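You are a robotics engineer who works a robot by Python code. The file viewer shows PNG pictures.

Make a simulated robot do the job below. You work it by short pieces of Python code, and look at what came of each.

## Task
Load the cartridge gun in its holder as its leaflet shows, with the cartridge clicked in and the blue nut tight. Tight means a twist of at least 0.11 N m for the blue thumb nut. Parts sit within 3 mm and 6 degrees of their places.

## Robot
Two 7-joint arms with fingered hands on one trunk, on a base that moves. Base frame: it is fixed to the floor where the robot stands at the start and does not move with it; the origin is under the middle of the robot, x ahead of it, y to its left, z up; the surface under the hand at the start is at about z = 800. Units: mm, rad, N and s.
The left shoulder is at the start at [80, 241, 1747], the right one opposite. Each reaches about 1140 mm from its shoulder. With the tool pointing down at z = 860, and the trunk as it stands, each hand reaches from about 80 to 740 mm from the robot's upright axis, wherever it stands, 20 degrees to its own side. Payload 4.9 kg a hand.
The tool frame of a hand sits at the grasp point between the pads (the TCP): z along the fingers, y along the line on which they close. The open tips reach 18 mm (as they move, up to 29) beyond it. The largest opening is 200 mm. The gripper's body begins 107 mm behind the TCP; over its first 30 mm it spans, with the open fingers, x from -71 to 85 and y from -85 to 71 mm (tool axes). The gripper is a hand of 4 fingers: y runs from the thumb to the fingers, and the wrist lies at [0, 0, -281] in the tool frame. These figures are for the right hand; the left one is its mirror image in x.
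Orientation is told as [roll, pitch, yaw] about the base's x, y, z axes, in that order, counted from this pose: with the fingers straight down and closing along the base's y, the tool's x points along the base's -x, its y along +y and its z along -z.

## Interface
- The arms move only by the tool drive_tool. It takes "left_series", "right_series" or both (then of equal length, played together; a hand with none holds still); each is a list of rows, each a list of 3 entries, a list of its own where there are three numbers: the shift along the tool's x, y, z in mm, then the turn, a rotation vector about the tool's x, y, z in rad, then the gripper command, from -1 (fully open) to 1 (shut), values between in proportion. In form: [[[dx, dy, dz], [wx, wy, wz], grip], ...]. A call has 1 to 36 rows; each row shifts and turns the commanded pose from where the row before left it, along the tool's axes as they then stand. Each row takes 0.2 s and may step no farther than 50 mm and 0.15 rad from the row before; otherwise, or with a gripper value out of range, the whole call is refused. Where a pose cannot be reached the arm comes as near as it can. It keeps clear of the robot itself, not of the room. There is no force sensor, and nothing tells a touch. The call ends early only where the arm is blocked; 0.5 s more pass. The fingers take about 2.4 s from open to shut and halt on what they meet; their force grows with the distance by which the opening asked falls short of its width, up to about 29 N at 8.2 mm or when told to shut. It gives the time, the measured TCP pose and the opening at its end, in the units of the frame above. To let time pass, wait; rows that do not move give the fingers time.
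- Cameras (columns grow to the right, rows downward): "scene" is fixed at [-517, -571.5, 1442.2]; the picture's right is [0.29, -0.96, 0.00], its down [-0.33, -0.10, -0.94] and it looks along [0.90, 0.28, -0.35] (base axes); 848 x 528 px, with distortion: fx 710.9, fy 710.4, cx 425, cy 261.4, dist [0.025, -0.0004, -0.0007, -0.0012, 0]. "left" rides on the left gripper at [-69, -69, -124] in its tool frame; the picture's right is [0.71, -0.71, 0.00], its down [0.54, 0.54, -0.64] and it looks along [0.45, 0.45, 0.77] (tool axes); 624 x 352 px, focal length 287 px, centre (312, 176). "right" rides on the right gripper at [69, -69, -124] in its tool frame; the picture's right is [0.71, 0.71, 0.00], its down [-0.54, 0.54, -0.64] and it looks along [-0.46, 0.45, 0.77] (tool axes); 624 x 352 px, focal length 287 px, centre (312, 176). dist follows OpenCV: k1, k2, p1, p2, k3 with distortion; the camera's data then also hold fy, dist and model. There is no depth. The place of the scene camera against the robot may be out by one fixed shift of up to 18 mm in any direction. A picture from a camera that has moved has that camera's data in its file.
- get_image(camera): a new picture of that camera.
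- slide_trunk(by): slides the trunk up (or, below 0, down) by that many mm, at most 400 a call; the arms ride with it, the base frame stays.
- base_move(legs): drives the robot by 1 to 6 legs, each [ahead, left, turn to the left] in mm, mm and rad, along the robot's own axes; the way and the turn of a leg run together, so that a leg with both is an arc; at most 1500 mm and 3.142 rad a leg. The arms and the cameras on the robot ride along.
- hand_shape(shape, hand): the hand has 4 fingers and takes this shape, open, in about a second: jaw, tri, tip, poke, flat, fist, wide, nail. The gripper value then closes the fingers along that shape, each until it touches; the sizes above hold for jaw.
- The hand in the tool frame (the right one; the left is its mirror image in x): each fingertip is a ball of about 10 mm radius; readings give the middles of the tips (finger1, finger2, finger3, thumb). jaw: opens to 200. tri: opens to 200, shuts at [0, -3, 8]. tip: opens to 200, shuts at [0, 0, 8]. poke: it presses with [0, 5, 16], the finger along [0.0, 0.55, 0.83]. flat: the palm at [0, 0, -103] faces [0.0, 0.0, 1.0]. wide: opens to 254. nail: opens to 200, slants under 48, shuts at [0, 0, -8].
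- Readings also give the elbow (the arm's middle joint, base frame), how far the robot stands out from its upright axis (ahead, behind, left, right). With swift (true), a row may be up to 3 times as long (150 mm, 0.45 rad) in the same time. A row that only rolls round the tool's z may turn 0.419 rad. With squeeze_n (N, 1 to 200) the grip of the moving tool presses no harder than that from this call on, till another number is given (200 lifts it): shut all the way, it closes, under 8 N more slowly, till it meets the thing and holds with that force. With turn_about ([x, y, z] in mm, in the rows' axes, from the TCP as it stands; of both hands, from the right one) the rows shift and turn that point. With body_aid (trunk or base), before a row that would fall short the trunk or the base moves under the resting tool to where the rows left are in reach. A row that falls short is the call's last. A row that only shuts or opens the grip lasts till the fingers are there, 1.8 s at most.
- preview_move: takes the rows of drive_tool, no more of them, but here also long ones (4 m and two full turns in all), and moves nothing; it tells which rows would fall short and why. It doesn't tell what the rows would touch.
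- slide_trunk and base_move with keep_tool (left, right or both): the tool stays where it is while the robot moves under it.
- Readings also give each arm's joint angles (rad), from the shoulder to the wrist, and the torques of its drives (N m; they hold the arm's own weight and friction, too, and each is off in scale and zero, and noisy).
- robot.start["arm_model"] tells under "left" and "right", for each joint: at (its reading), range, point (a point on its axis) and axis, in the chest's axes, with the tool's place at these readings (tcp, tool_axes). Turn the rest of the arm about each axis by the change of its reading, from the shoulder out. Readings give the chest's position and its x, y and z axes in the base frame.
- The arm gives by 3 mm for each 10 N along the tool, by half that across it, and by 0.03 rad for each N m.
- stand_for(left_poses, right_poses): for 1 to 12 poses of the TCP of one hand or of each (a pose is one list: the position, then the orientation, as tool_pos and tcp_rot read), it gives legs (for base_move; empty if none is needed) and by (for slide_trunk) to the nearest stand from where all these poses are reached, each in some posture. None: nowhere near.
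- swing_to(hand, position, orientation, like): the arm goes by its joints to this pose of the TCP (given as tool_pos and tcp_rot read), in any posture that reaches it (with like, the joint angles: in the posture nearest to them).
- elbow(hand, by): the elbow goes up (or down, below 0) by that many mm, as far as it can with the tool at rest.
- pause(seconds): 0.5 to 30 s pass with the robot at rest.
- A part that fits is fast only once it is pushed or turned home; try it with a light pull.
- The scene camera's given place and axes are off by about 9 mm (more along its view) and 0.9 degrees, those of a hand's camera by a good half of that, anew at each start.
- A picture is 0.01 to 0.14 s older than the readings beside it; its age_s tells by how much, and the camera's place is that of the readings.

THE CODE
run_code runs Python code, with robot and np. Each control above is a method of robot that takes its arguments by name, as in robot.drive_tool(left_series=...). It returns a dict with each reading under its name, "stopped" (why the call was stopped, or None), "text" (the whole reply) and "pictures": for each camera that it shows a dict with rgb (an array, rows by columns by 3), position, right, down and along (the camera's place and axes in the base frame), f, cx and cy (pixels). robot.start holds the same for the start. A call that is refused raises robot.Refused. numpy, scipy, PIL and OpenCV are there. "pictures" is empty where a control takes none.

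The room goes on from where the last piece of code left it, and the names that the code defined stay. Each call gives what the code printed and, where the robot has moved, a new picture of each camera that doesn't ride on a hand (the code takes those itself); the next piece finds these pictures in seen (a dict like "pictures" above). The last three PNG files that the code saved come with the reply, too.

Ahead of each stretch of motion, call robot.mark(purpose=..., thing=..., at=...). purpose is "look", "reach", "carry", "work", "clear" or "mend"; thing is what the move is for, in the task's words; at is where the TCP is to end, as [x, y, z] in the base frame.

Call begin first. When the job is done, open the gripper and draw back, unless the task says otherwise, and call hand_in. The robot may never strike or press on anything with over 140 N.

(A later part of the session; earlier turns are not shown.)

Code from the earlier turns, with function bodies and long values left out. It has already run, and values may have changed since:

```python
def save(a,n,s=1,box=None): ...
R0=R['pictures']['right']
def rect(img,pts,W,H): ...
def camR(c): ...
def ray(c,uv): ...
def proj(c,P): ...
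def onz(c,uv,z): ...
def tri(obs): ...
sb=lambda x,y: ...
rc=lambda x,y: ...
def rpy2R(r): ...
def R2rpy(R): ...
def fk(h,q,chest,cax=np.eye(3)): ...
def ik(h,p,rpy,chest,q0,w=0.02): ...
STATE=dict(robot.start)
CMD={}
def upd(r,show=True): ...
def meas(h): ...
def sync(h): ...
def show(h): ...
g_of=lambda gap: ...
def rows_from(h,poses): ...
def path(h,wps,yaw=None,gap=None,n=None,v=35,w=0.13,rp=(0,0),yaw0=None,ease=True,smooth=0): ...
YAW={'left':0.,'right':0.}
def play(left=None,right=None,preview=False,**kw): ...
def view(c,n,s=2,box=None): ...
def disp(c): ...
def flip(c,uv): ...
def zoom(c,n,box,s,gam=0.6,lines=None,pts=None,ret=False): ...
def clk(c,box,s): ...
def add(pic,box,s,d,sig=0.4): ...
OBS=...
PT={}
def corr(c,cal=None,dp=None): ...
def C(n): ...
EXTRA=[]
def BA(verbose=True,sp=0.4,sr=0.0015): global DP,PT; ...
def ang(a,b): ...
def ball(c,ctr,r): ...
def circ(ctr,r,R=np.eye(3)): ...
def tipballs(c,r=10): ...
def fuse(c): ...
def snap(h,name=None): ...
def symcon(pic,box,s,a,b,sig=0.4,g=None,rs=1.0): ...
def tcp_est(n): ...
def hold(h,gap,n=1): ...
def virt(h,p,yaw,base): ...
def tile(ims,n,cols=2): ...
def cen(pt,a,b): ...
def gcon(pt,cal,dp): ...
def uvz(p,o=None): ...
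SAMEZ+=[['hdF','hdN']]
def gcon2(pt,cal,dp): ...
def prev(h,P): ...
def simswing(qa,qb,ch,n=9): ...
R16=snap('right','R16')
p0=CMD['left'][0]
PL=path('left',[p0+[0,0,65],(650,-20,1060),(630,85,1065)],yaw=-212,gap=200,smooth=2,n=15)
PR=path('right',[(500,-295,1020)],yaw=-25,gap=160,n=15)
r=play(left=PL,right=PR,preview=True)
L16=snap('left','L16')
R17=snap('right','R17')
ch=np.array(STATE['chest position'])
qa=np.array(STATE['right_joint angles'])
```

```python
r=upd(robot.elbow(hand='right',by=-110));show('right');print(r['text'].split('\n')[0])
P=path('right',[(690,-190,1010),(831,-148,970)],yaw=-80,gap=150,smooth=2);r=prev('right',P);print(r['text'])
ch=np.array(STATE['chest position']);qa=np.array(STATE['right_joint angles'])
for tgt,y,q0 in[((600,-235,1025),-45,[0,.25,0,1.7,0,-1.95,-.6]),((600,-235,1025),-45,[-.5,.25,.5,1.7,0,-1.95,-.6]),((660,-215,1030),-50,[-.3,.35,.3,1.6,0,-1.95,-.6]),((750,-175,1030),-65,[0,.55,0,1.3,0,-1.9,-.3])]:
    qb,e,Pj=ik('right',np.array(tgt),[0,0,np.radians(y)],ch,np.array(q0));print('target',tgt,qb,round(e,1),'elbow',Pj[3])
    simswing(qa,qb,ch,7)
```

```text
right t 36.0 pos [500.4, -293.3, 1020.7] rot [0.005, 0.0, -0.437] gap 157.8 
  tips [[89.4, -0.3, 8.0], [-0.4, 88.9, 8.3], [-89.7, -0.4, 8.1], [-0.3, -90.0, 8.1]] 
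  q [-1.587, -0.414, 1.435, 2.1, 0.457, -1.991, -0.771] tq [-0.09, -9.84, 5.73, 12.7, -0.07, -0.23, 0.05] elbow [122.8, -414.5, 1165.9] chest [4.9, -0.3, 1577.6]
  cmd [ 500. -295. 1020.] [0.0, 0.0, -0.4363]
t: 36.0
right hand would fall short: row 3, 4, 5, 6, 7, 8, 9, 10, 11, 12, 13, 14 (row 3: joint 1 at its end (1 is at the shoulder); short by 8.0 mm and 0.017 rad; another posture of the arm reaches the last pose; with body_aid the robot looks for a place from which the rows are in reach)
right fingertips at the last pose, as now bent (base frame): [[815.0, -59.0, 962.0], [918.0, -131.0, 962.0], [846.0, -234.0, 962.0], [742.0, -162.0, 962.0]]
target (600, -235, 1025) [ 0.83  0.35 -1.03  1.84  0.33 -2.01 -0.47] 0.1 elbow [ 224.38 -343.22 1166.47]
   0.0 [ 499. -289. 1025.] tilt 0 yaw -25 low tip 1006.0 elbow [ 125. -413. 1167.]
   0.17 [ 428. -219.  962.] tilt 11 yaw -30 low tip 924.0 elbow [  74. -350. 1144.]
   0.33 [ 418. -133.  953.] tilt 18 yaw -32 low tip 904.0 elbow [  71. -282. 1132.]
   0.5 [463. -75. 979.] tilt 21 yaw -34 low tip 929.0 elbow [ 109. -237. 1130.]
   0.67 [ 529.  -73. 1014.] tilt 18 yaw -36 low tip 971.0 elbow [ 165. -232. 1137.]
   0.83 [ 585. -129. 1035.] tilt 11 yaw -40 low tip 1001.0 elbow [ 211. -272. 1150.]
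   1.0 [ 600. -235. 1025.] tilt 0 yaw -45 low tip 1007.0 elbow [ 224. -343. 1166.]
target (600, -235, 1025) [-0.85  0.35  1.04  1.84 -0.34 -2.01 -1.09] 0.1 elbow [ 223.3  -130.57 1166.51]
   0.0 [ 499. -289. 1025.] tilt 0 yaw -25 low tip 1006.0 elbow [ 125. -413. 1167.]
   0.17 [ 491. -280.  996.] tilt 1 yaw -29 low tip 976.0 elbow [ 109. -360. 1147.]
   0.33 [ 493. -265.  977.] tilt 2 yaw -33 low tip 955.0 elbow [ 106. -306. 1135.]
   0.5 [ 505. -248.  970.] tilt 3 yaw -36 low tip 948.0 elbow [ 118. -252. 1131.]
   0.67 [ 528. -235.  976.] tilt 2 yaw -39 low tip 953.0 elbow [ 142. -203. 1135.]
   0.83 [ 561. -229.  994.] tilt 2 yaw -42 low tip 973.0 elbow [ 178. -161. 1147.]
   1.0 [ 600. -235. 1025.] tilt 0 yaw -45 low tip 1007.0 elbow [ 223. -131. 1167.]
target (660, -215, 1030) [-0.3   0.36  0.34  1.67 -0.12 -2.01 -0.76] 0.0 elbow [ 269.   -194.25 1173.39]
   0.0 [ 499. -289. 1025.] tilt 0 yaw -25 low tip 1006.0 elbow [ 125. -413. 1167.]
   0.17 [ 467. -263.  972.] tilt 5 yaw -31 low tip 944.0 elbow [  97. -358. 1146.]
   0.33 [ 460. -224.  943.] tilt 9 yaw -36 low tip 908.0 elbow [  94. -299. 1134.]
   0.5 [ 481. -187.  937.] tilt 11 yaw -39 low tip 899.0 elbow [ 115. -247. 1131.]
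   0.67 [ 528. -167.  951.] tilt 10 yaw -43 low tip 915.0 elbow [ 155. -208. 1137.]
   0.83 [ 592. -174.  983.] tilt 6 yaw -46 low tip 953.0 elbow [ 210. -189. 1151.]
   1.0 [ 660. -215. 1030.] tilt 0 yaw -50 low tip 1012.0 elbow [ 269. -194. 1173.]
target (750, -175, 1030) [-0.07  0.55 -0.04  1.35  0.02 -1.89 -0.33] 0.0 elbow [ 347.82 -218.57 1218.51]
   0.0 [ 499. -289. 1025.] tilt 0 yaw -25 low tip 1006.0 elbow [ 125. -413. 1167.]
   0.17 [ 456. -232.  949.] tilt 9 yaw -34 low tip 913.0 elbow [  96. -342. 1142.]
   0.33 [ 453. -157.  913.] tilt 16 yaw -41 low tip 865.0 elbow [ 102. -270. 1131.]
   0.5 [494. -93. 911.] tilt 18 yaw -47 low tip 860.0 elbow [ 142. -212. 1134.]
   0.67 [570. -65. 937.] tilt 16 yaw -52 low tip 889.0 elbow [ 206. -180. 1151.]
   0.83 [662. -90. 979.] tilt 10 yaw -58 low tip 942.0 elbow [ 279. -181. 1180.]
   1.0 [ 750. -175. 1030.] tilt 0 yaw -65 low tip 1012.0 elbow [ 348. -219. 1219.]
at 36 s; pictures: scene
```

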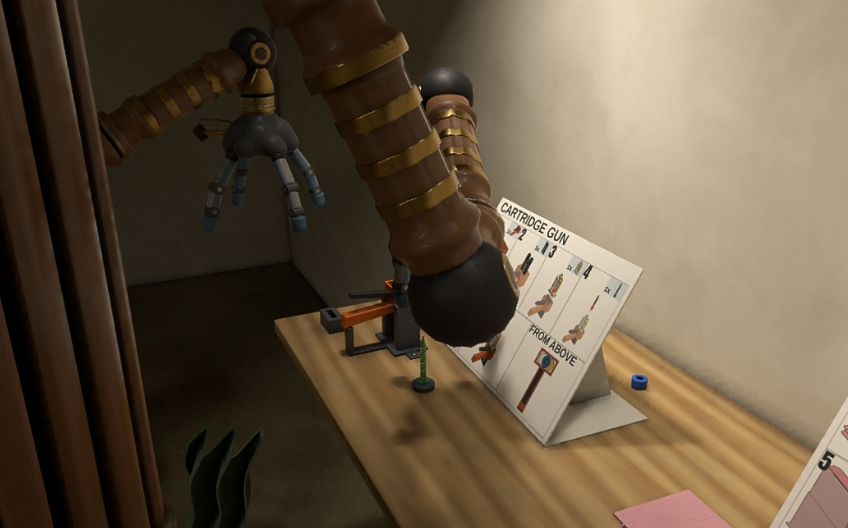

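```python
nL=np.array([-.648,.762,0]);LT=np.array([507,-590,1060.])
def leafdist(p): # horizontal distance in front of the leaflet face
    return (p-LT)@nL-max(0,(1060-p[2]))*0.565
res=[]
for tgt in[(590,-235,990),(620,-225,990),(620,-225,1005),(650,-215,990),(650,-215,1010),(680,-200,1000)]:
  for j1 in(-1.0,-.8,-.6,-.4):
    qb,e,Pj=ik('right',np.array(tgt),[0,0,np.radians(-45)],ch,np.array([j1,.35,-j1*1.15,1.7,0,-1.9,-.9]));zs=[];tz=[];ld=[];ed=[]
    for u in np.linspace(0,1,15):
        p,R,Pq=fk('right',qa+(qb-qa)*u,ch);tips=np.array([p+R@t for t in[(100,0,18),(-100,0,18),(0,100,18),(0,-100,18)]])
        zs.append(p[2]);tz.append(tips[:,2].min());ld.append(min(leafdist(t) for t in tips));ed.append(np.linalg.norm(Pq[3][:2]))
    print(tgt,qb,round(e,1),'sink',round(min(zs[0],zs[-1])-min(zs)),'lowtip',round(min(tz)),'leaf',round(min(ld)),'elbow r',round(min(ed)))
```

```text
(590, -235, 990) [-0.89  0.29  1.06  1.81 -0.27 -1.95 -1.04] 0.0 sink 31 lowtip 937 leaf 67 elbow r 242
(590, -235, 990) [-0.76  0.24  0.89  1.81 -0.2  -1.96 -0.97] 0.0 sink 36 lowtip 929 leaf 67 elbow r 252
(590, -235, 990) [-0.6   0.2   0.68  1.81 -0.14 -1.97 -0.91] 0.0 sink 42 lowtip 921 leaf 67 elbow r 261
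(590, -235, 990) [-0.41  0.18  0.46  1.81 -0.08 -1.98 -0.86] 0.0 sink 47 lowtip 913 leaf 67 elbow r 265
(620, -225, 990) [-0.82  0.37  1.01  1.73 -0.33 -1.91 -1.06] 0.0 sink 43 lowtip 923 leaf 55 elbow r 241
(620, -225, 990) [-0.71  0.32  0.85  1.73 -0.25 -1.93 -0.99] 0.0 sink 47 lowtip 917 leaf 55 elbow r 250
(620, -225, 990) [-0.57  0.28  0.66  1.73 -0.18 -1.95 -0.92] 0.0 sink 52 lowtip 909 leaf 55 elbow r 258
(620, -225, 990) [-0.4   0.25  0.45  1.73 -0.11 -1.95 -0.86] 0.0 sink 56 lowtip 902 leaf 55 elbow r 262
(620, -225, 1005) [-0.82  0.38  1.    1.75 -0.34 -1.95 -1.07] 0.0 sink 51 lowtip 930 leaf 64 elbow r 241
(620, -225, 1005) [-0.71  0.33  0.85  1.75 -0.26 -1.97 -1.  ] 0.0 sink 55 lowtip 923 leaf 64 elbow r 249
(620, -225, 1005) [-0.56  0.29  0.66  1.75 -0.19 -1.98 -0.93] 0.0 sink 60 lowtip 916 leaf 64 elbow r 257
(620, -225, 1005) [-0.4   0.26  0.45  1.75 -0.12 -1.99 -0.87] 0.0 sink 65 lowtip 908 leaf 64 elbow r 262
(650, -215, 990) [-0.76  0.44  0.97  1.64 -0.37 -1.88 -1.06] 0.0 sink 56 lowtip 909 leaf 44 elbow r 240
(650, -215, 990) [-0.67  0.39  0.82  1.64 -0.29 -1.9  -1.  ] 0.0 sink 59 lowtip 903 leaf 44 elbow r 248
(650, -215, 990) [-0.54  0.35  0.64  1.64 -0.21 -1.92 -0.93] 0.0 sink 62 lowtip 897 leaf 44 elbow r 254
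(650, -215, 990) [-0.39  0.32  0.44  1.64 -0.14 -1.93 -0.86] 0.0 sink 65 lowtip 891 leaf 44 elbow r 260
(650, -215, 1010) [-0.76  0.45  0.96  1.67 -0.39 -1.92 -1.07] 0.0 sink 66 lowtip 918 leaf 55 elbow r 240
(650, -215, 1010) [-0.66  0.4   0.81  1.67 -0.31 -1.94 -1.01] 0.0 sink 70 lowtip 912 leaf 55 elbow r 247
(650, -215, 1010) [-0.53  0.36  0.63  1.67 -0.22 -1.96 -0.94] 0.0 sink 74 lowtip 905 leaf 55 elbow r 254
(650, -215, 1010) [-0.38  0.33  0.43  1.67 -0.15 -1.97 -0.87] 0.0 sink 77 lowtip 899 leaf 55 elbow r 259
(680, -200, 1000) [-0.71  0.51  0.92  1.56 -0.42 -1.86 -1.06] 0.0 sink 74 lowtip 898 leaf 41 elbow r 239
(680, -200, 1000) [-0.62  0.46  0.78  1.56 -0.33 -1.88 -0.99] 0.0 sink 76 lowtip 893 leaf 41 elbow r 245
(680, -200, 1000) [-0.51  0.42  0.61  1.56 -0.25 -1.9  -0.92] 0.0 sink 79 lowtip 888 leaf 41 elbow r 251
(680, -200, 1000) [-0.38  0.39  0.42  1.56 -0.16 -1.92 -0.85] 0.0 sink 82 lowtip 883 leaf 41 elbow r 256
at 36 s; pictures: none, as the robot has not moved
```

```python
tgt=np.array([595.,-228,995]);qb,e,Pj=ik('right',tgt+[-1,4,4],[0,0,np.radians(-45)],ch,np.array([-1.0,.35,1.15,1.7,0,-1.9,-.9]));print(qb,e)
r=upd(robot.swing_to(hand='right',position=tgt.tolist(),orientation=[0,0,float(np.radians(-45))],like=qb.tolist()))
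CMD['right']=(tgt,rpy2R([0,0,np.radians(-45)]));YAW['right']=-45.;show('right');show('left')
R18=snap('right','R18');view(R18,'a.png',2.5)
P=path('right',[(720,-180,1000),(831,-148,960)],yaw=-80,gap=150,smooth=2);r=prev('right',P);print(r['text'])
P=path('right',[(720,-180,1000),(831,-148,960),(831,-148,880)],yaw=-80,gap=150,smooth=2);r=prev('right',P);print(r['text'])
```

```text
[-0.89  0.31  1.05  1.82 -0.29 -1.96 -1.03] 0.004784917773047025
right t 40.0 pos [594.4, -228.4, 995.5] rot [0.003, 0.002, -0.784] gap 157.8 
  tips [[89.4, -0.3, 8.0], [-0.4, 88.9, 8.3], [-89.7, -0.4, 8.1], [-0.3, -90.0, 8.1]] 
  q [-0.92, 0.311, 1.084, 1.827, -0.291, -1.958, -1.044] tq [0.24, 16.18, -3.67, 13.17, 0.02, -0.1, 0.0] elbow [203.7, -138.7, 1159.2] chest [5.6, 0.0, 1578.9]
  cmd [ 595. -228.  995.] [0.0, 0.0, -0.7854]
left t 40.0 pos [628.6, 86.8, 1062.9] rot [0.005, 0.0, 2.583] gap 199.9 
  tips [[-108.4, 0.4, 8.0], [0.3, 110.7, 7.8], [109.8, 0.3, 8.3], [0.6, -110.2, 7.4]] 
  q [0.457, 0.52, -0.986, 1.765, 0.48, -2.019, -1.443] tq [-1.36, 24.03, 6.36, 10.63, -0.23, -0.09, -0.13] elbow [310.1, 318.0, 1202.5] chest [5.6, 0.0, 1578.9]
  cmd [ 630.   85. 1065.] [0.0, 0.0, 2.5831]
every row is in reach
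right fingertips at the last pose, as now bent (base frame): [[816.0, -60.0, 952.0], [919.0, -133.0, 952.0], [846.0, -236.0, 952.0], [742.0, -164.0, 952.0]]
every row is in reach
right fingertips at the last pose, as now bent (base frame): [[816.0, -60.0, 872.0], [919.0, -132.0, 872.0], [846.0, -235.0, 872.0], [742.0, -163.0, 872.0]]
at 40 s; pictures: scene, a.png
```

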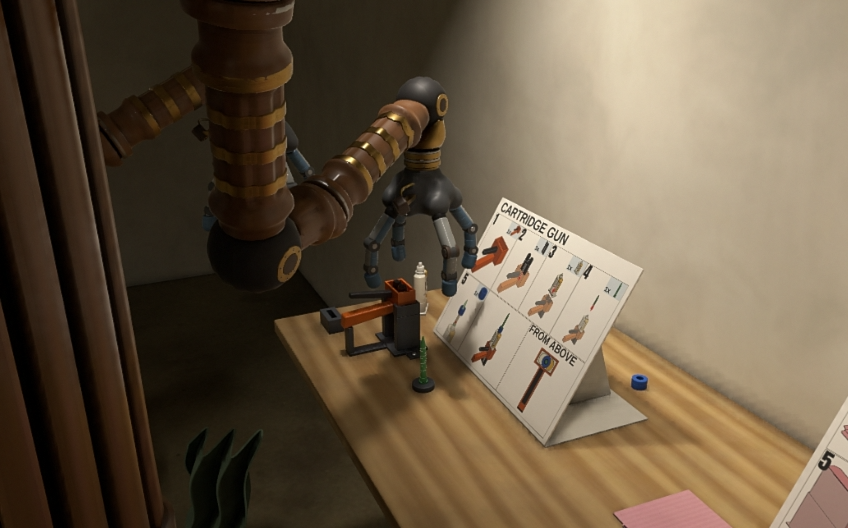

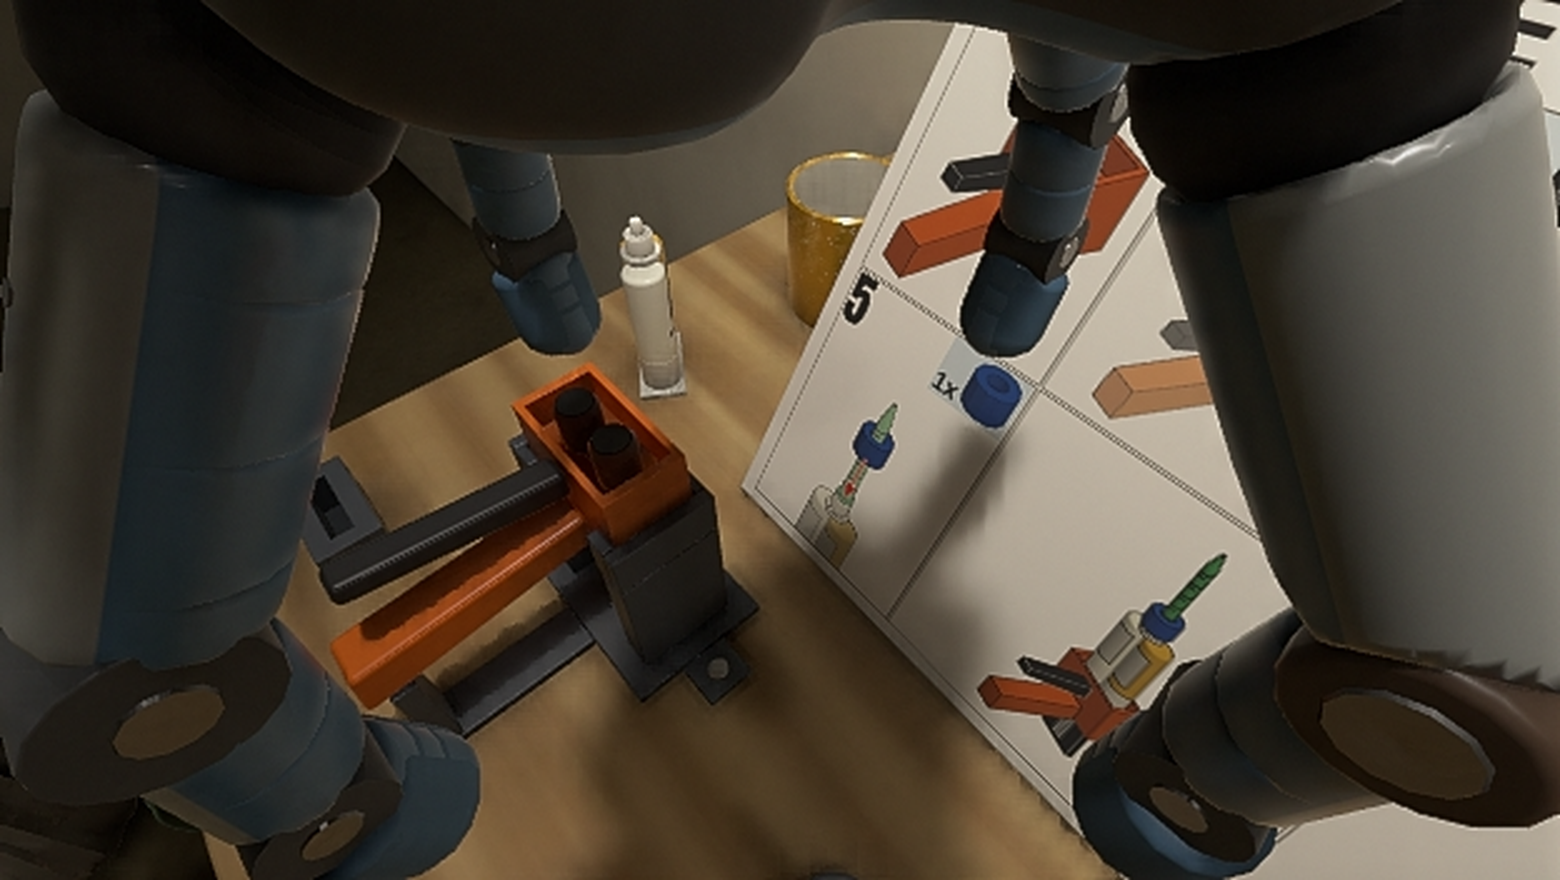

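```python
zoom(R18,'a.png',(190,80,320,290),8,gam=0.6)
zoom(R17,'b.png',(215,50,335,295),7,gam=0.6)
zoom(L16,'c.png',(195,90,430,275),7,gam=0.9)
```

```text
at 40 s; pictures: a.png, b.png, c.png
```

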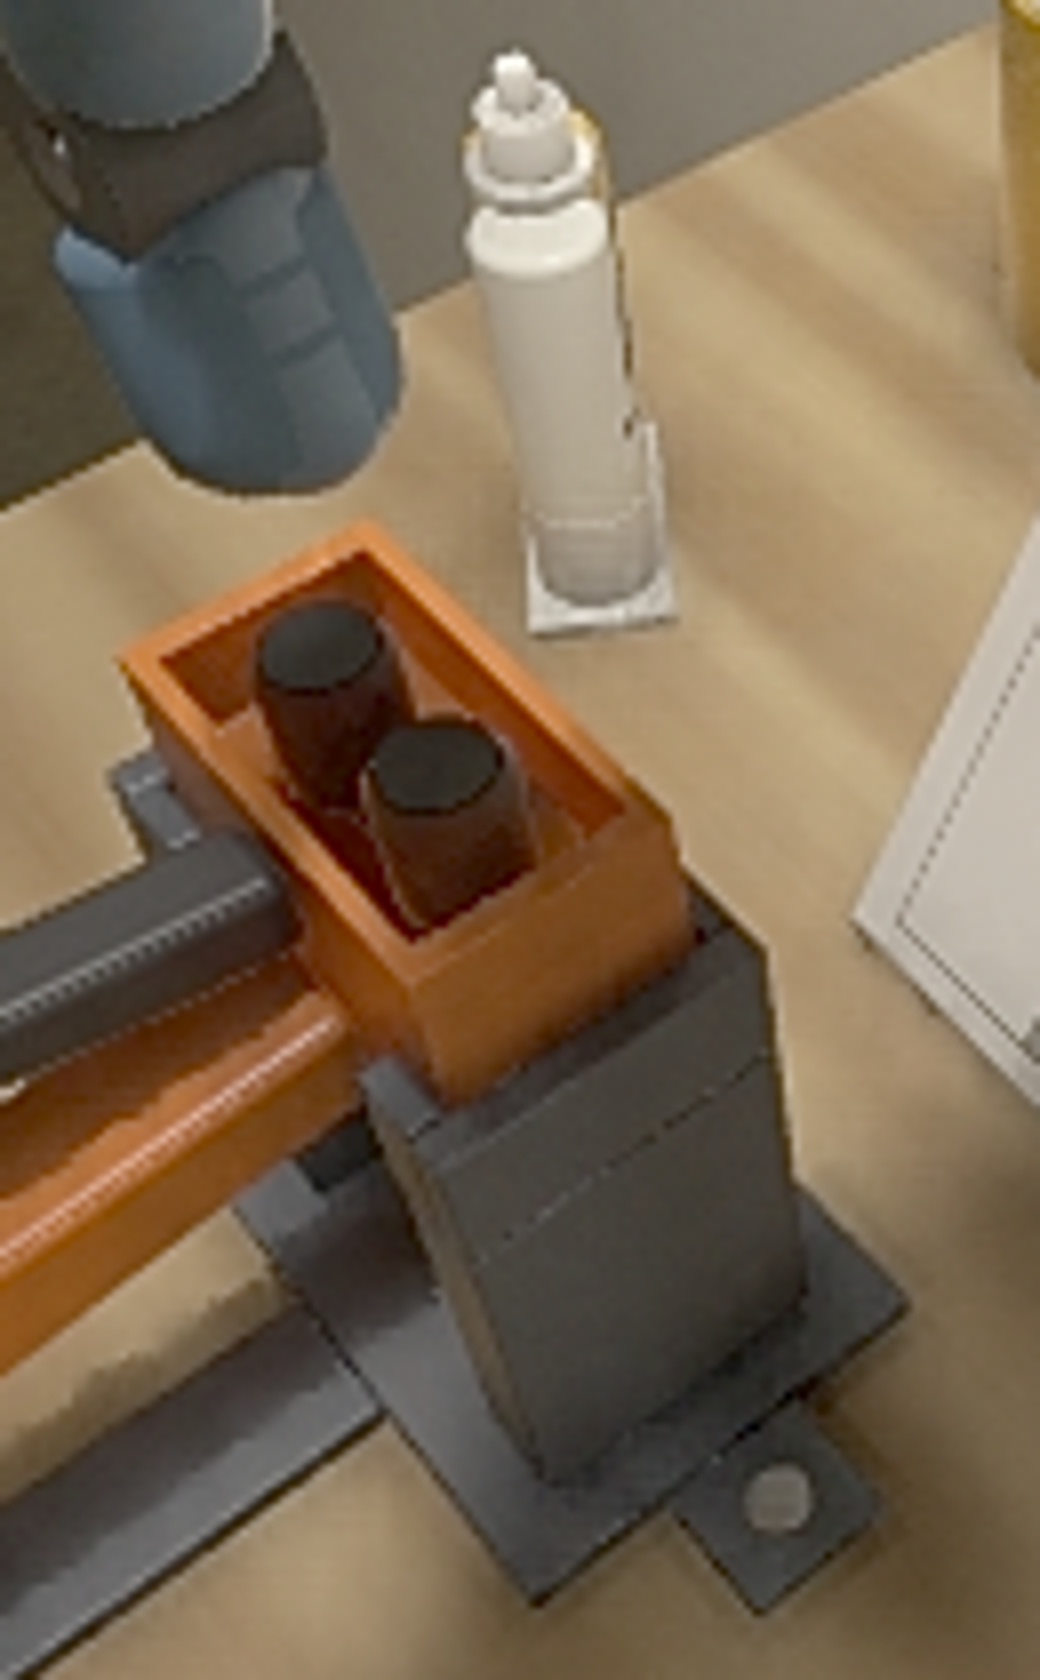

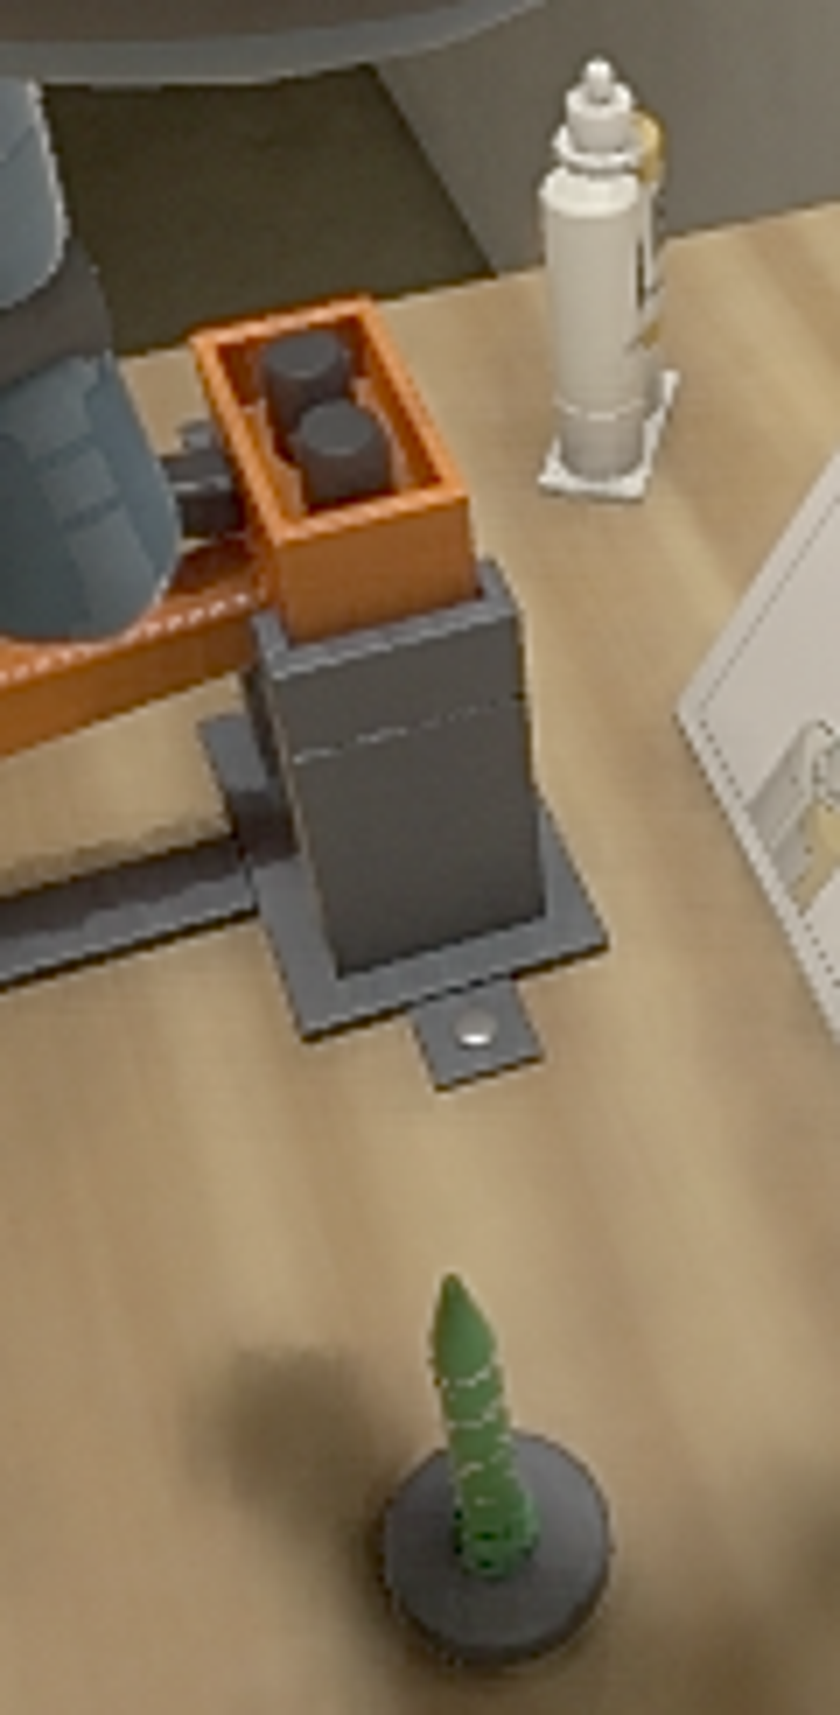

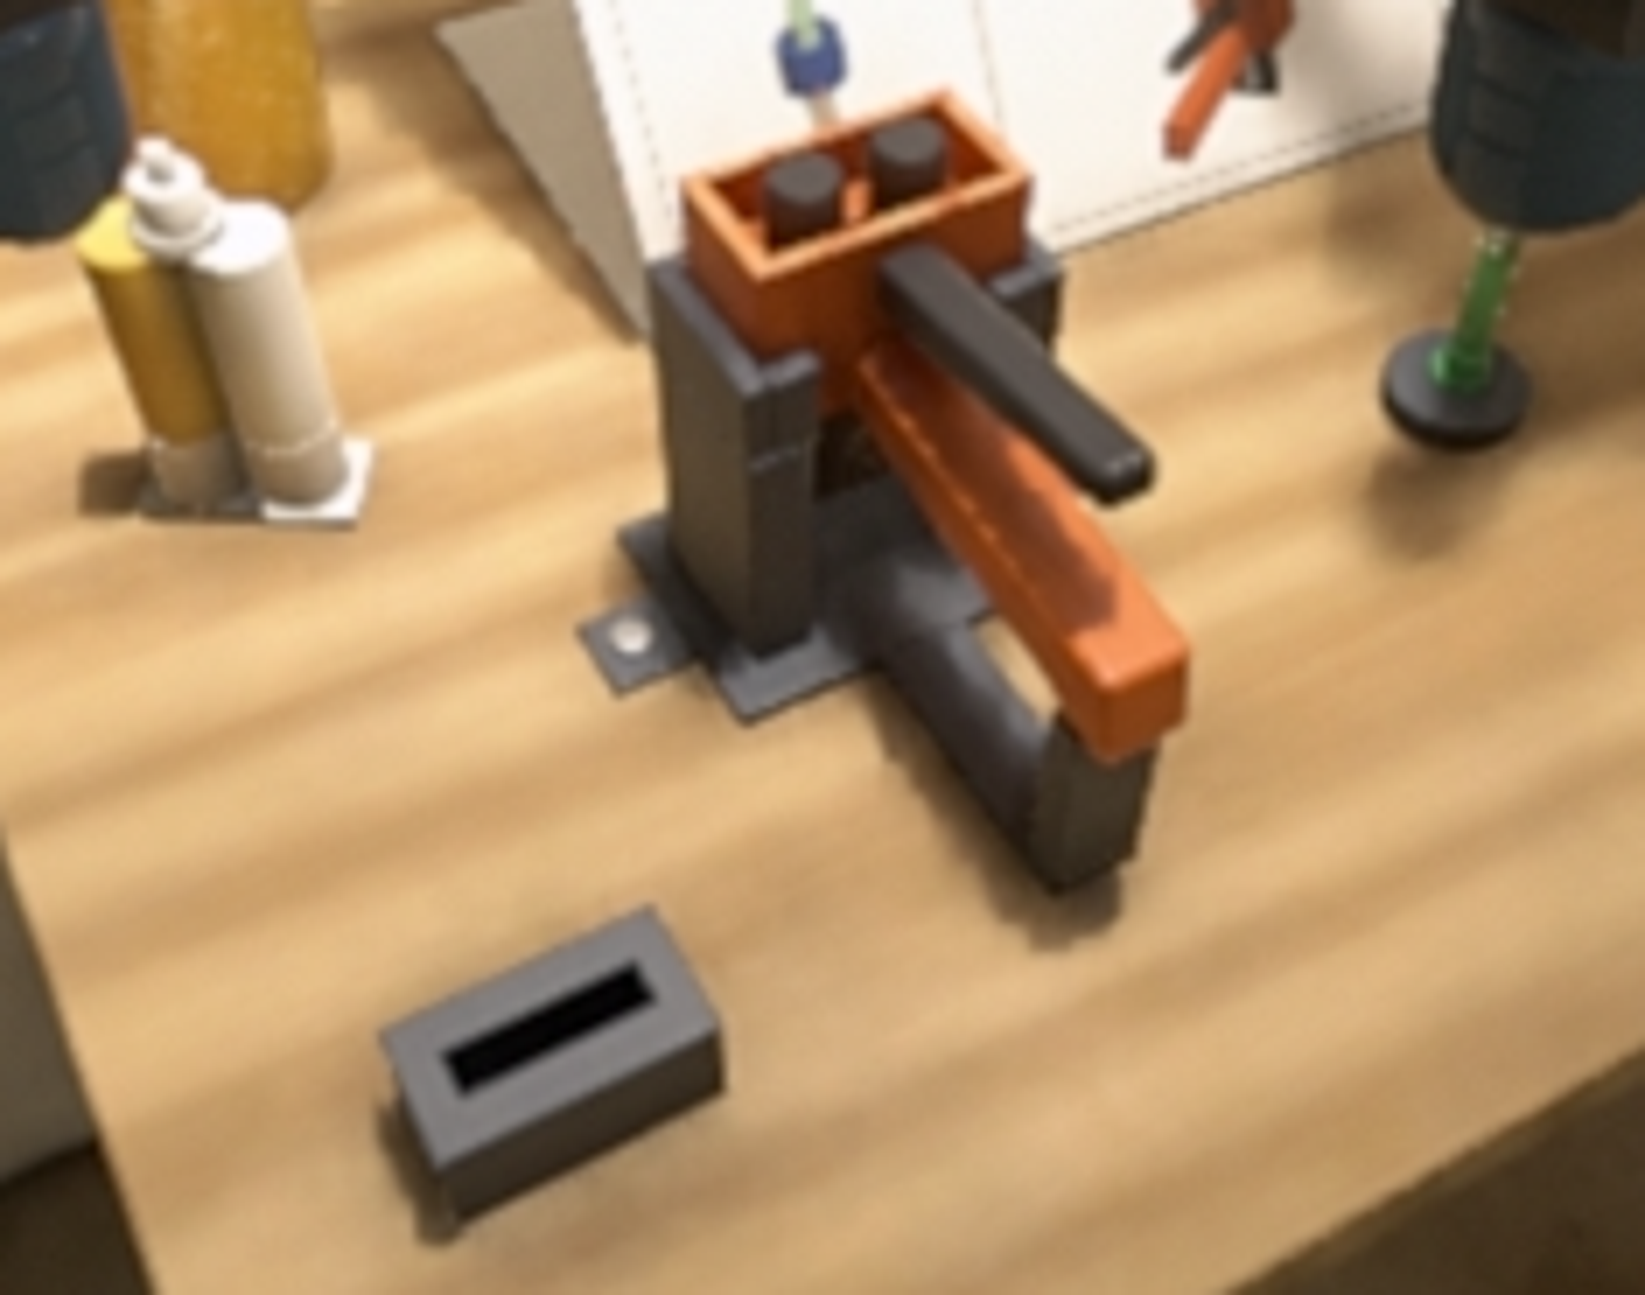

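```python
add('R18',(190,80),8,dict(gunFL=(117,660),gunFR=(365,517),gunNR=(672,818),gunNL=(412,987),inFL=(158,660),inFR=(362,552),inNL=(414,943),inNR=(628,810),hdF=(320,643),hdN=(440,767),carttip=(513,63),flNL=(530,626),flNR=(677,614),flFR=(655,422),screw=(777,1497),baseNL=(537,1598),baseNR=(910,1300),leafBL=(853,918)),0.35)
add('R17',(215,50),7,dict(gunFL=(190,335),gunFR=(370,294),gunNR=(468,497),gunNL=(275,545),inFL=(215,345),inNL=(287,522),inNR=(440,483),carttip=(598,66),flNL=(540,484),flNR=(641,493),flFR=(680,372),screw=(476,1027),baseNL=(304,1034),baseNR=(608,938),baseFL=(198,724),leafBL=(677,712),noztip=(451,1280),nozbase=(497,1535)),0.4)
add('L16',(195,90),7,dict(gunFR=(682,182),gunNR=(945,88),gunNL=(1033,175),gunFL=(760,280),carttip=(153,148),flFL=(138,510),flNL=(355,517),flNR=(373,447),screw2=(631,636),baseFR=(617,533),baseFL=(747,715),stFR=(378,1035),stNR=(652,903),stNL=(723,1028),stFL=(440,1172),slFL=(462,1097),slNL=(657,997),slNR=(637,959),nozbase=(1462,367)),0.4)
add('L16',(0,0),2.5,dict(tableC=(612,872),tableB=(384,218)),0.7)
OBS+=[('R0','tableB',flip(R0,(110+1313/4,50+240/4)),1.0)]
SAMEZ[3]+=['flFR'];SAMEZ[5]+=['baseNR'];SAMEZ+=[['tableC','tableB']]
symcon('R18',(0,0),2.5,(601,318),(960,320),rs=2);symcon('R18',(0,0),2.5,(480,785),(1073,790),rs=2)
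BA(verbose=['gun','in','hd','fl','cart','noz','table','leaf'],sp=0.7,sr=0.002);print([np.round(e.ds,1) for e in EXTRA if hasattr(e,'ds')])
for a,b in[('inNL','inFL'),('inNL','inNR'),('flNL','flFL'),('flNR','flFR'),('flNL','flNR')]:print(a,b,ang(a,b))
cc=(PT['flNL']+PT['flFR']+PT['flNR']+PT['flFL'])/4;print(cc)
P=path('right',[(720,-170,1005),(cc[0],cc[1],985),(cc[0],cc[1],950)],yaw=-80.2,gap=130,smooth=2)
play(right=P);R19=snap('right','R19');view(R19,'a.png',2.5)
FLs=[PT[k] for k in('flNL','flNR','flFR','flFL','flNL')]
zoom(corr(R19),'b.png',(240,190,390,340),9,gam=0.9,lines=[FLs],pts=[PT['carttip']])
```

```text
cost 102.38021541192822 652
left [-4.27  0.98  8.88] [-0.07  0.29  0.51] sd [0.31 1.09 1.16] [0.12 0.1  0.08]
right [-1.48  2.81 -3.94] [ 0.09  0.38 -0.14] sd [0.42 1.36 1.2 ] [0.12 0.11 0.12]
scene [ 5.23 -1.93  9.51] [-0.27 -0.07  0.64] sd [3.13 3.8  3.7 ] [0.15 0.13 0.16]
carttip [ 831.58 -148.89  905.57] sd [0.81 0.47 1.58]
flFL [ 857.1  -130.39  800.35] sd [0.91 0.57 1.7 ]
flFR [ 861.11 -158.1   800.35] sd [1.25 0.74 1.71]
flNL [ 801.5  -139.85  800.37] sd [0.75 0.51 1.7 ]
flNR [ 806.31 -167.27  800.33] sd [0.81 0.51 1.7 ]
gunFL [ 686.21 -122.19  917.32] sd [0.51 0.3  1.51]
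gunFR [ 710.15 -148.64  917.53] sd [0.6  0.33 1.51]
gunNL [ 637.69 -166.02  917.35] sd [0.5  0.29 1.51]
gunNR [ 660.95 -192.75  917.37] sd [0.51 0.32 1.51]
hdF [ 683.47 -148.8   922.48] sd [0.77 0.34 1.59]
hdN [ 664.81 -166.12  922.44] sd [0.73 0.32 1.6 ]
inFL [ 685.44 -127.67  917.42] sd [0.52 0.3  1.51]
inFR [ 704.76 -149.29  917.43] sd [0.59 0.33 1.51]
inNL [ 642.92 -165.78  917.47] sd [0.5  0.29 1.51]
inNR [ 662.22 -187.5   917.47] sd [0.52 0.31 1.51]
leafBL [ 733.33 -204.88  798.88] sd [1.63 0.73 2.38]
leafTL [ 827.4  -321.04 1061.63] sd [5.89 2.32 2.98]
leafTR [ 507.84 -591.91 1057.88] sd [1.66 1.13 2.45]
nozbase [ 525.71 -249.14  808.15] sd [0.86 0.71 1.87]
noztip [ 527.34 -248.02  893.58] sd [1.09 0.78 2.11]
tableB [1107.77 -328.2   797.26] sd [2.54 2.3  2.03]
tableC [697.73 131.79 797.25] sd [0.66 0.73 2.02]
  resid L7 gunNL [0.11 0.93]
[array([11. , 11.1]), array([10.1, 10.3]), array([10.9, 11.1]), array([10.5, 10.4]), array([9. , 8.8]), array([8.9, 8.7]), array([9.3, 9.4]), array([9.3, 9.5]), array([10.9, 10.8]), array([10.1, 10.2])]
inNL inFL (np.float64(41.88), np.float64(57.1))
inNL inNR (np.float64(-48.37), np.float64(29.05))
flNL flFL (np.float64(9.66), np.float64(56.41))
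flNR flFR (np.float64(9.5), np.float64(55.56))
flNL flNR (np.float64(-80.05), np.float64(27.84))
[ 831.5  -148.9   800.35]
right t 42.7 pos [831.4, -149.3, 950.7] rot [-0.004, -0.002, -1.4] gap 128.8 
  tips [[75.4, 0.3, 7.7], [-0.6, 74.4, 7.8], [-74.3, 0.3, 8.0], [0.1, -72.9, 7.6]] 
  q [-0.459, 0.89, 0.939, 0.792, -0.684, -1.452, -0.33] tq [-0.07, 36.79, -5.89, 10.58, 0.01, -0.29, 0.01] elbow [419.2, -111.2, 1313.4] chest [7.9, 0.7, 1577.9]
  cmd [ 831.5 -148.9  950. ] [0.0, 0.0, -1.3998]
at 43 s; pictures: scene, a.png, b.png
```

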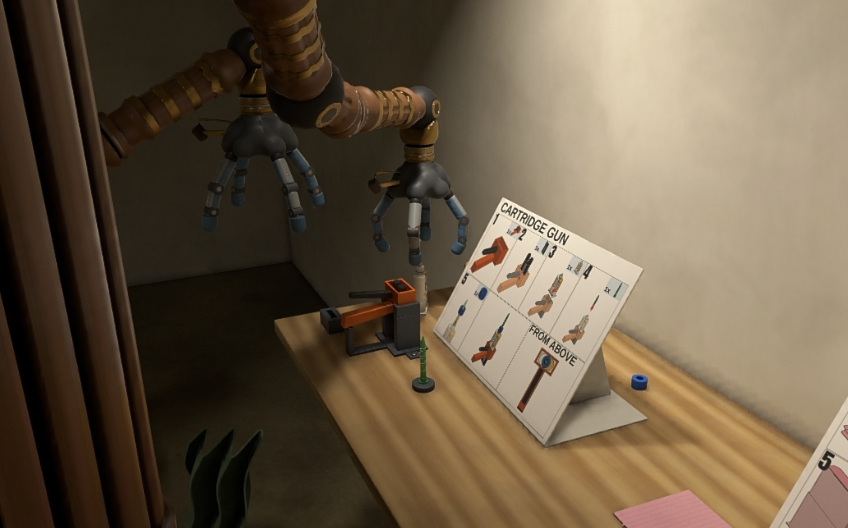

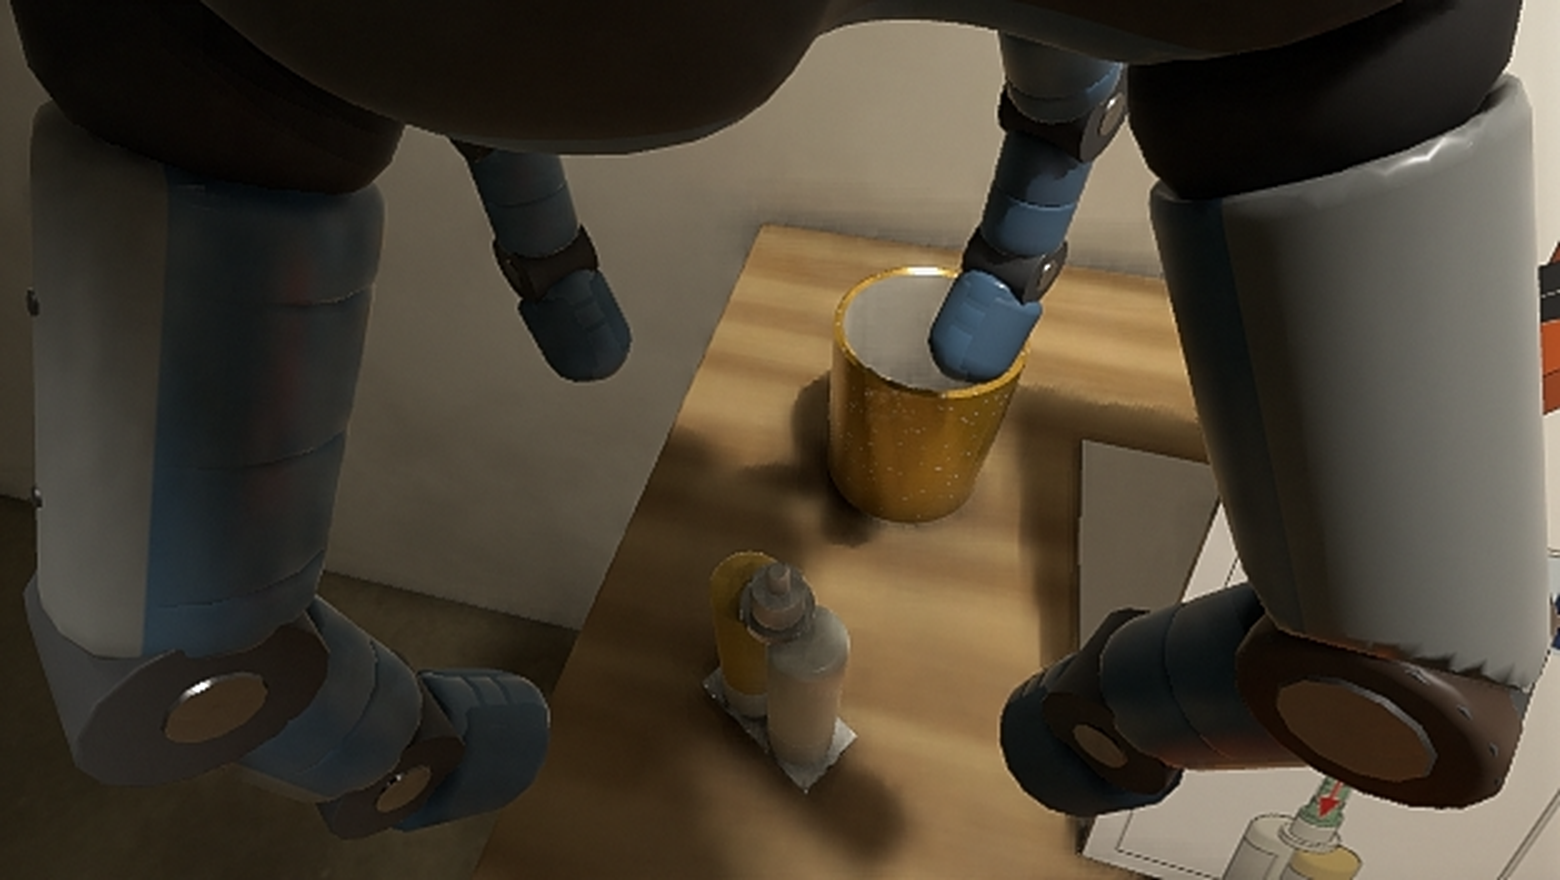

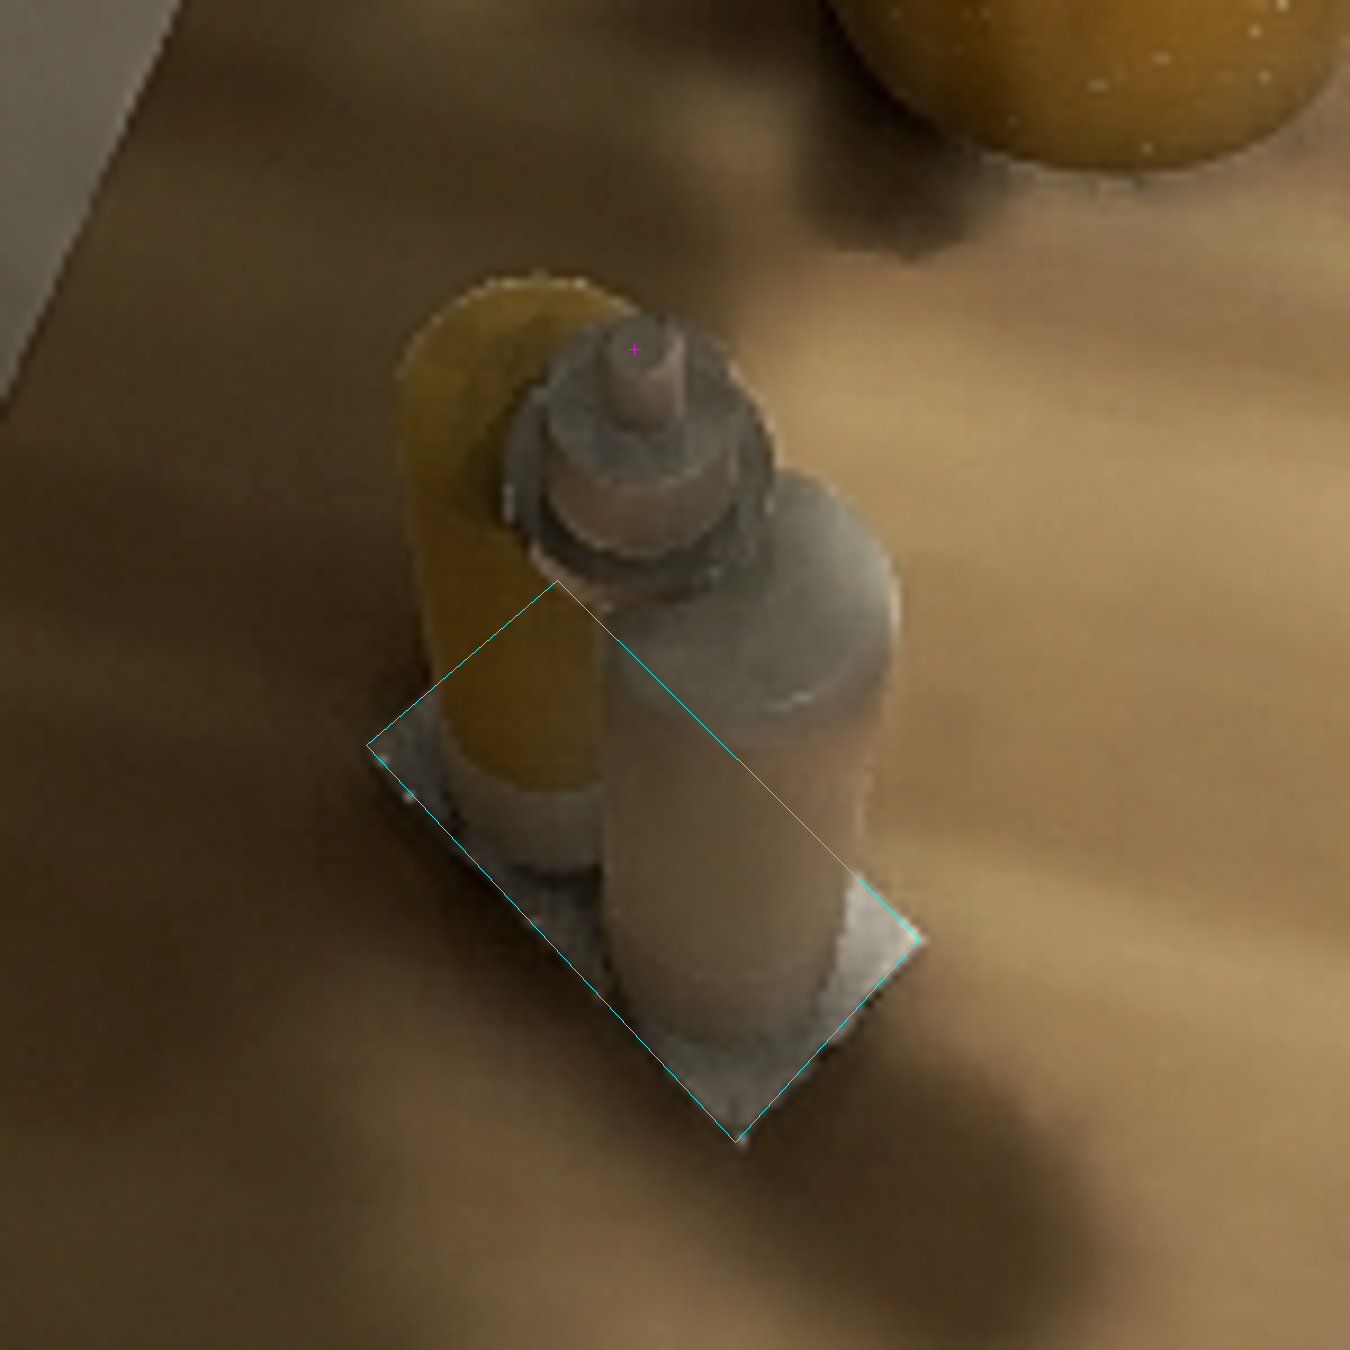

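```python
add('R19',(240,190),9,dict(flFL=(368,742),flNL=(741,1138),flNR=(927,940),carttip=(645,342)),0.4)
add('R19',(0,0),2.5,dict(tableB=(764,223)),0.5)
symcon('R19',(0,0),2.5,(632,345),(929,348),rs=2);symcon('R19',(0,0),2.5,(550,725),(1000,730),rs=2)
BA(verbose=['fl','cart','table'],sp=0.7,sr=0.002)
cc=(PT['flNL']+PT['flFR']+PT['flNR']+PT['flFL'])/4;print(cc,ang('flNL','flFL'),ang('flNL','flNR'))
k=clk(C('R19'),(240,190),9);a=np.radians(9.7);cd=np.array([np.cos(a),np.sin(a),0])
for z in(876,880,884):print(z,(onz(*k(752,588),z)-cc)@cd)
k=clk(C('R19'),(0,0),2.5)
for uv in[(330,573),(578,630),(5,496)]:w=onz(*k(*uv),0);print('wall',w,(w-PT['tableB'])@nL)
p,R=tcp_est('R19');print(p,R2rpy(R));off=p-CMD['right'][0]
t=np.array([(cc[0]+PT['carttip'][0])/2,(cc[1]+PT['carttip'][1])/2,878])-off*0.7
P=path('right',[t],yaw=-80.3,gap=80,n=6);play(right=P,preview=True)
play(right=P);R20=snap('right','R20');L20=snap('left','L20')
FLs=[PT[k] for k in('flNL','flNR','flFR','flFL','flNL')]
c=corr(R20);zoom(c,'a.png',(190,90,440,322),6,gam=0.6,lines=[FLs]+tipballs(c),pts=[PT['carttip']])
view(L20,'b.png',2.5)
```

```text
cost 104.63387197867065 672
left [-4.33  0.85  8.65] [-0.1   0.31  0.52] sd [0.3  1.03 1.12] [0.11 0.09 0.08]
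right [-1.55  2.4  -3.87] [ 0.05  0.4  -0.16] sd [0.38 1.13 1.11] [0.11 0.1  0.11]
scene [ 5.23 -1.21  9.54] [-0.23 -0.07  0.63] sd [3.09 3.65 3.45] [0.15 0.13 0.16]
carttip [ 831.29 -149.03  905.91] sd [0.7  0.42 1.48]
flFL [ 856.97 -130.28  800.73] sd [0.72 0.47 1.54]
flFR [ 860.89 -158.09  800.73] sd [1.15 0.71 1.54]
flNL [ 801.35 -139.91  800.74] sd [0.62 0.44 1.54]
flNR [ 805.89 -167.21  800.72] sd [0.65 0.45 1.54]
tableB [1108.07 -328.66  797.62] sd [2.2  1.72 1.9 ]
tableC [697.64 131.72 797.6 ] sd [0.65 0.72 1.9 ]
  resid L7 gunNL [0.1  0.93]
[ 831.27 -148.87  800.73] (np.float64(9.82), np.float64(56.44)) (np.float64(-80.57), np.float64(27.68))
876 -10.597527391949003
880 -11.7735829578346
884 -12.949638523720084
wall [1684.7  185.9    0. ] 18.443561015984642
wall [1349.45 -115.81    0.  ] 5.782655385831703
wall [2193.13  637.8     0.  ] 33.32873949143993
[ 831.4  -148.91  949.91] [-0.  -0.  -1.4]
every row is in reach
right fingertips at the last pose, as now bent (base frame): [[819.0, -75.0, 870.0], [905.0, -136.0, 870.0], [844.0, -223.0, 870.0], [759.0, -161.0, 870.0]]
right t 44.5 pos [834.4, -149.0, 875.8] rot [0.0, -0.003, -1.398] gap 78.5 
  tips [[46.0, -0.2, 7.8], [0.0, 47.2, 7.6], [-47.4, -0.4, 8.1], [0.0, -48.9, 8.3]] 
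  q [-0.262, 0.958, 0.867, 0.335, -0.738, -1.189, -0.182] tq [-0.37, 38.94, -2.67, 9.73, 0.07, -0.14, -0.02] elbow [457.7, -171.0, 1341.2] chest [8.1, 0.7, 1577.8]
  cmd [ 831.36 -148.95  878.07] [0.0, 0.0, -1.4015]
at 45 s; pictures: scene, a.png, b.png
```

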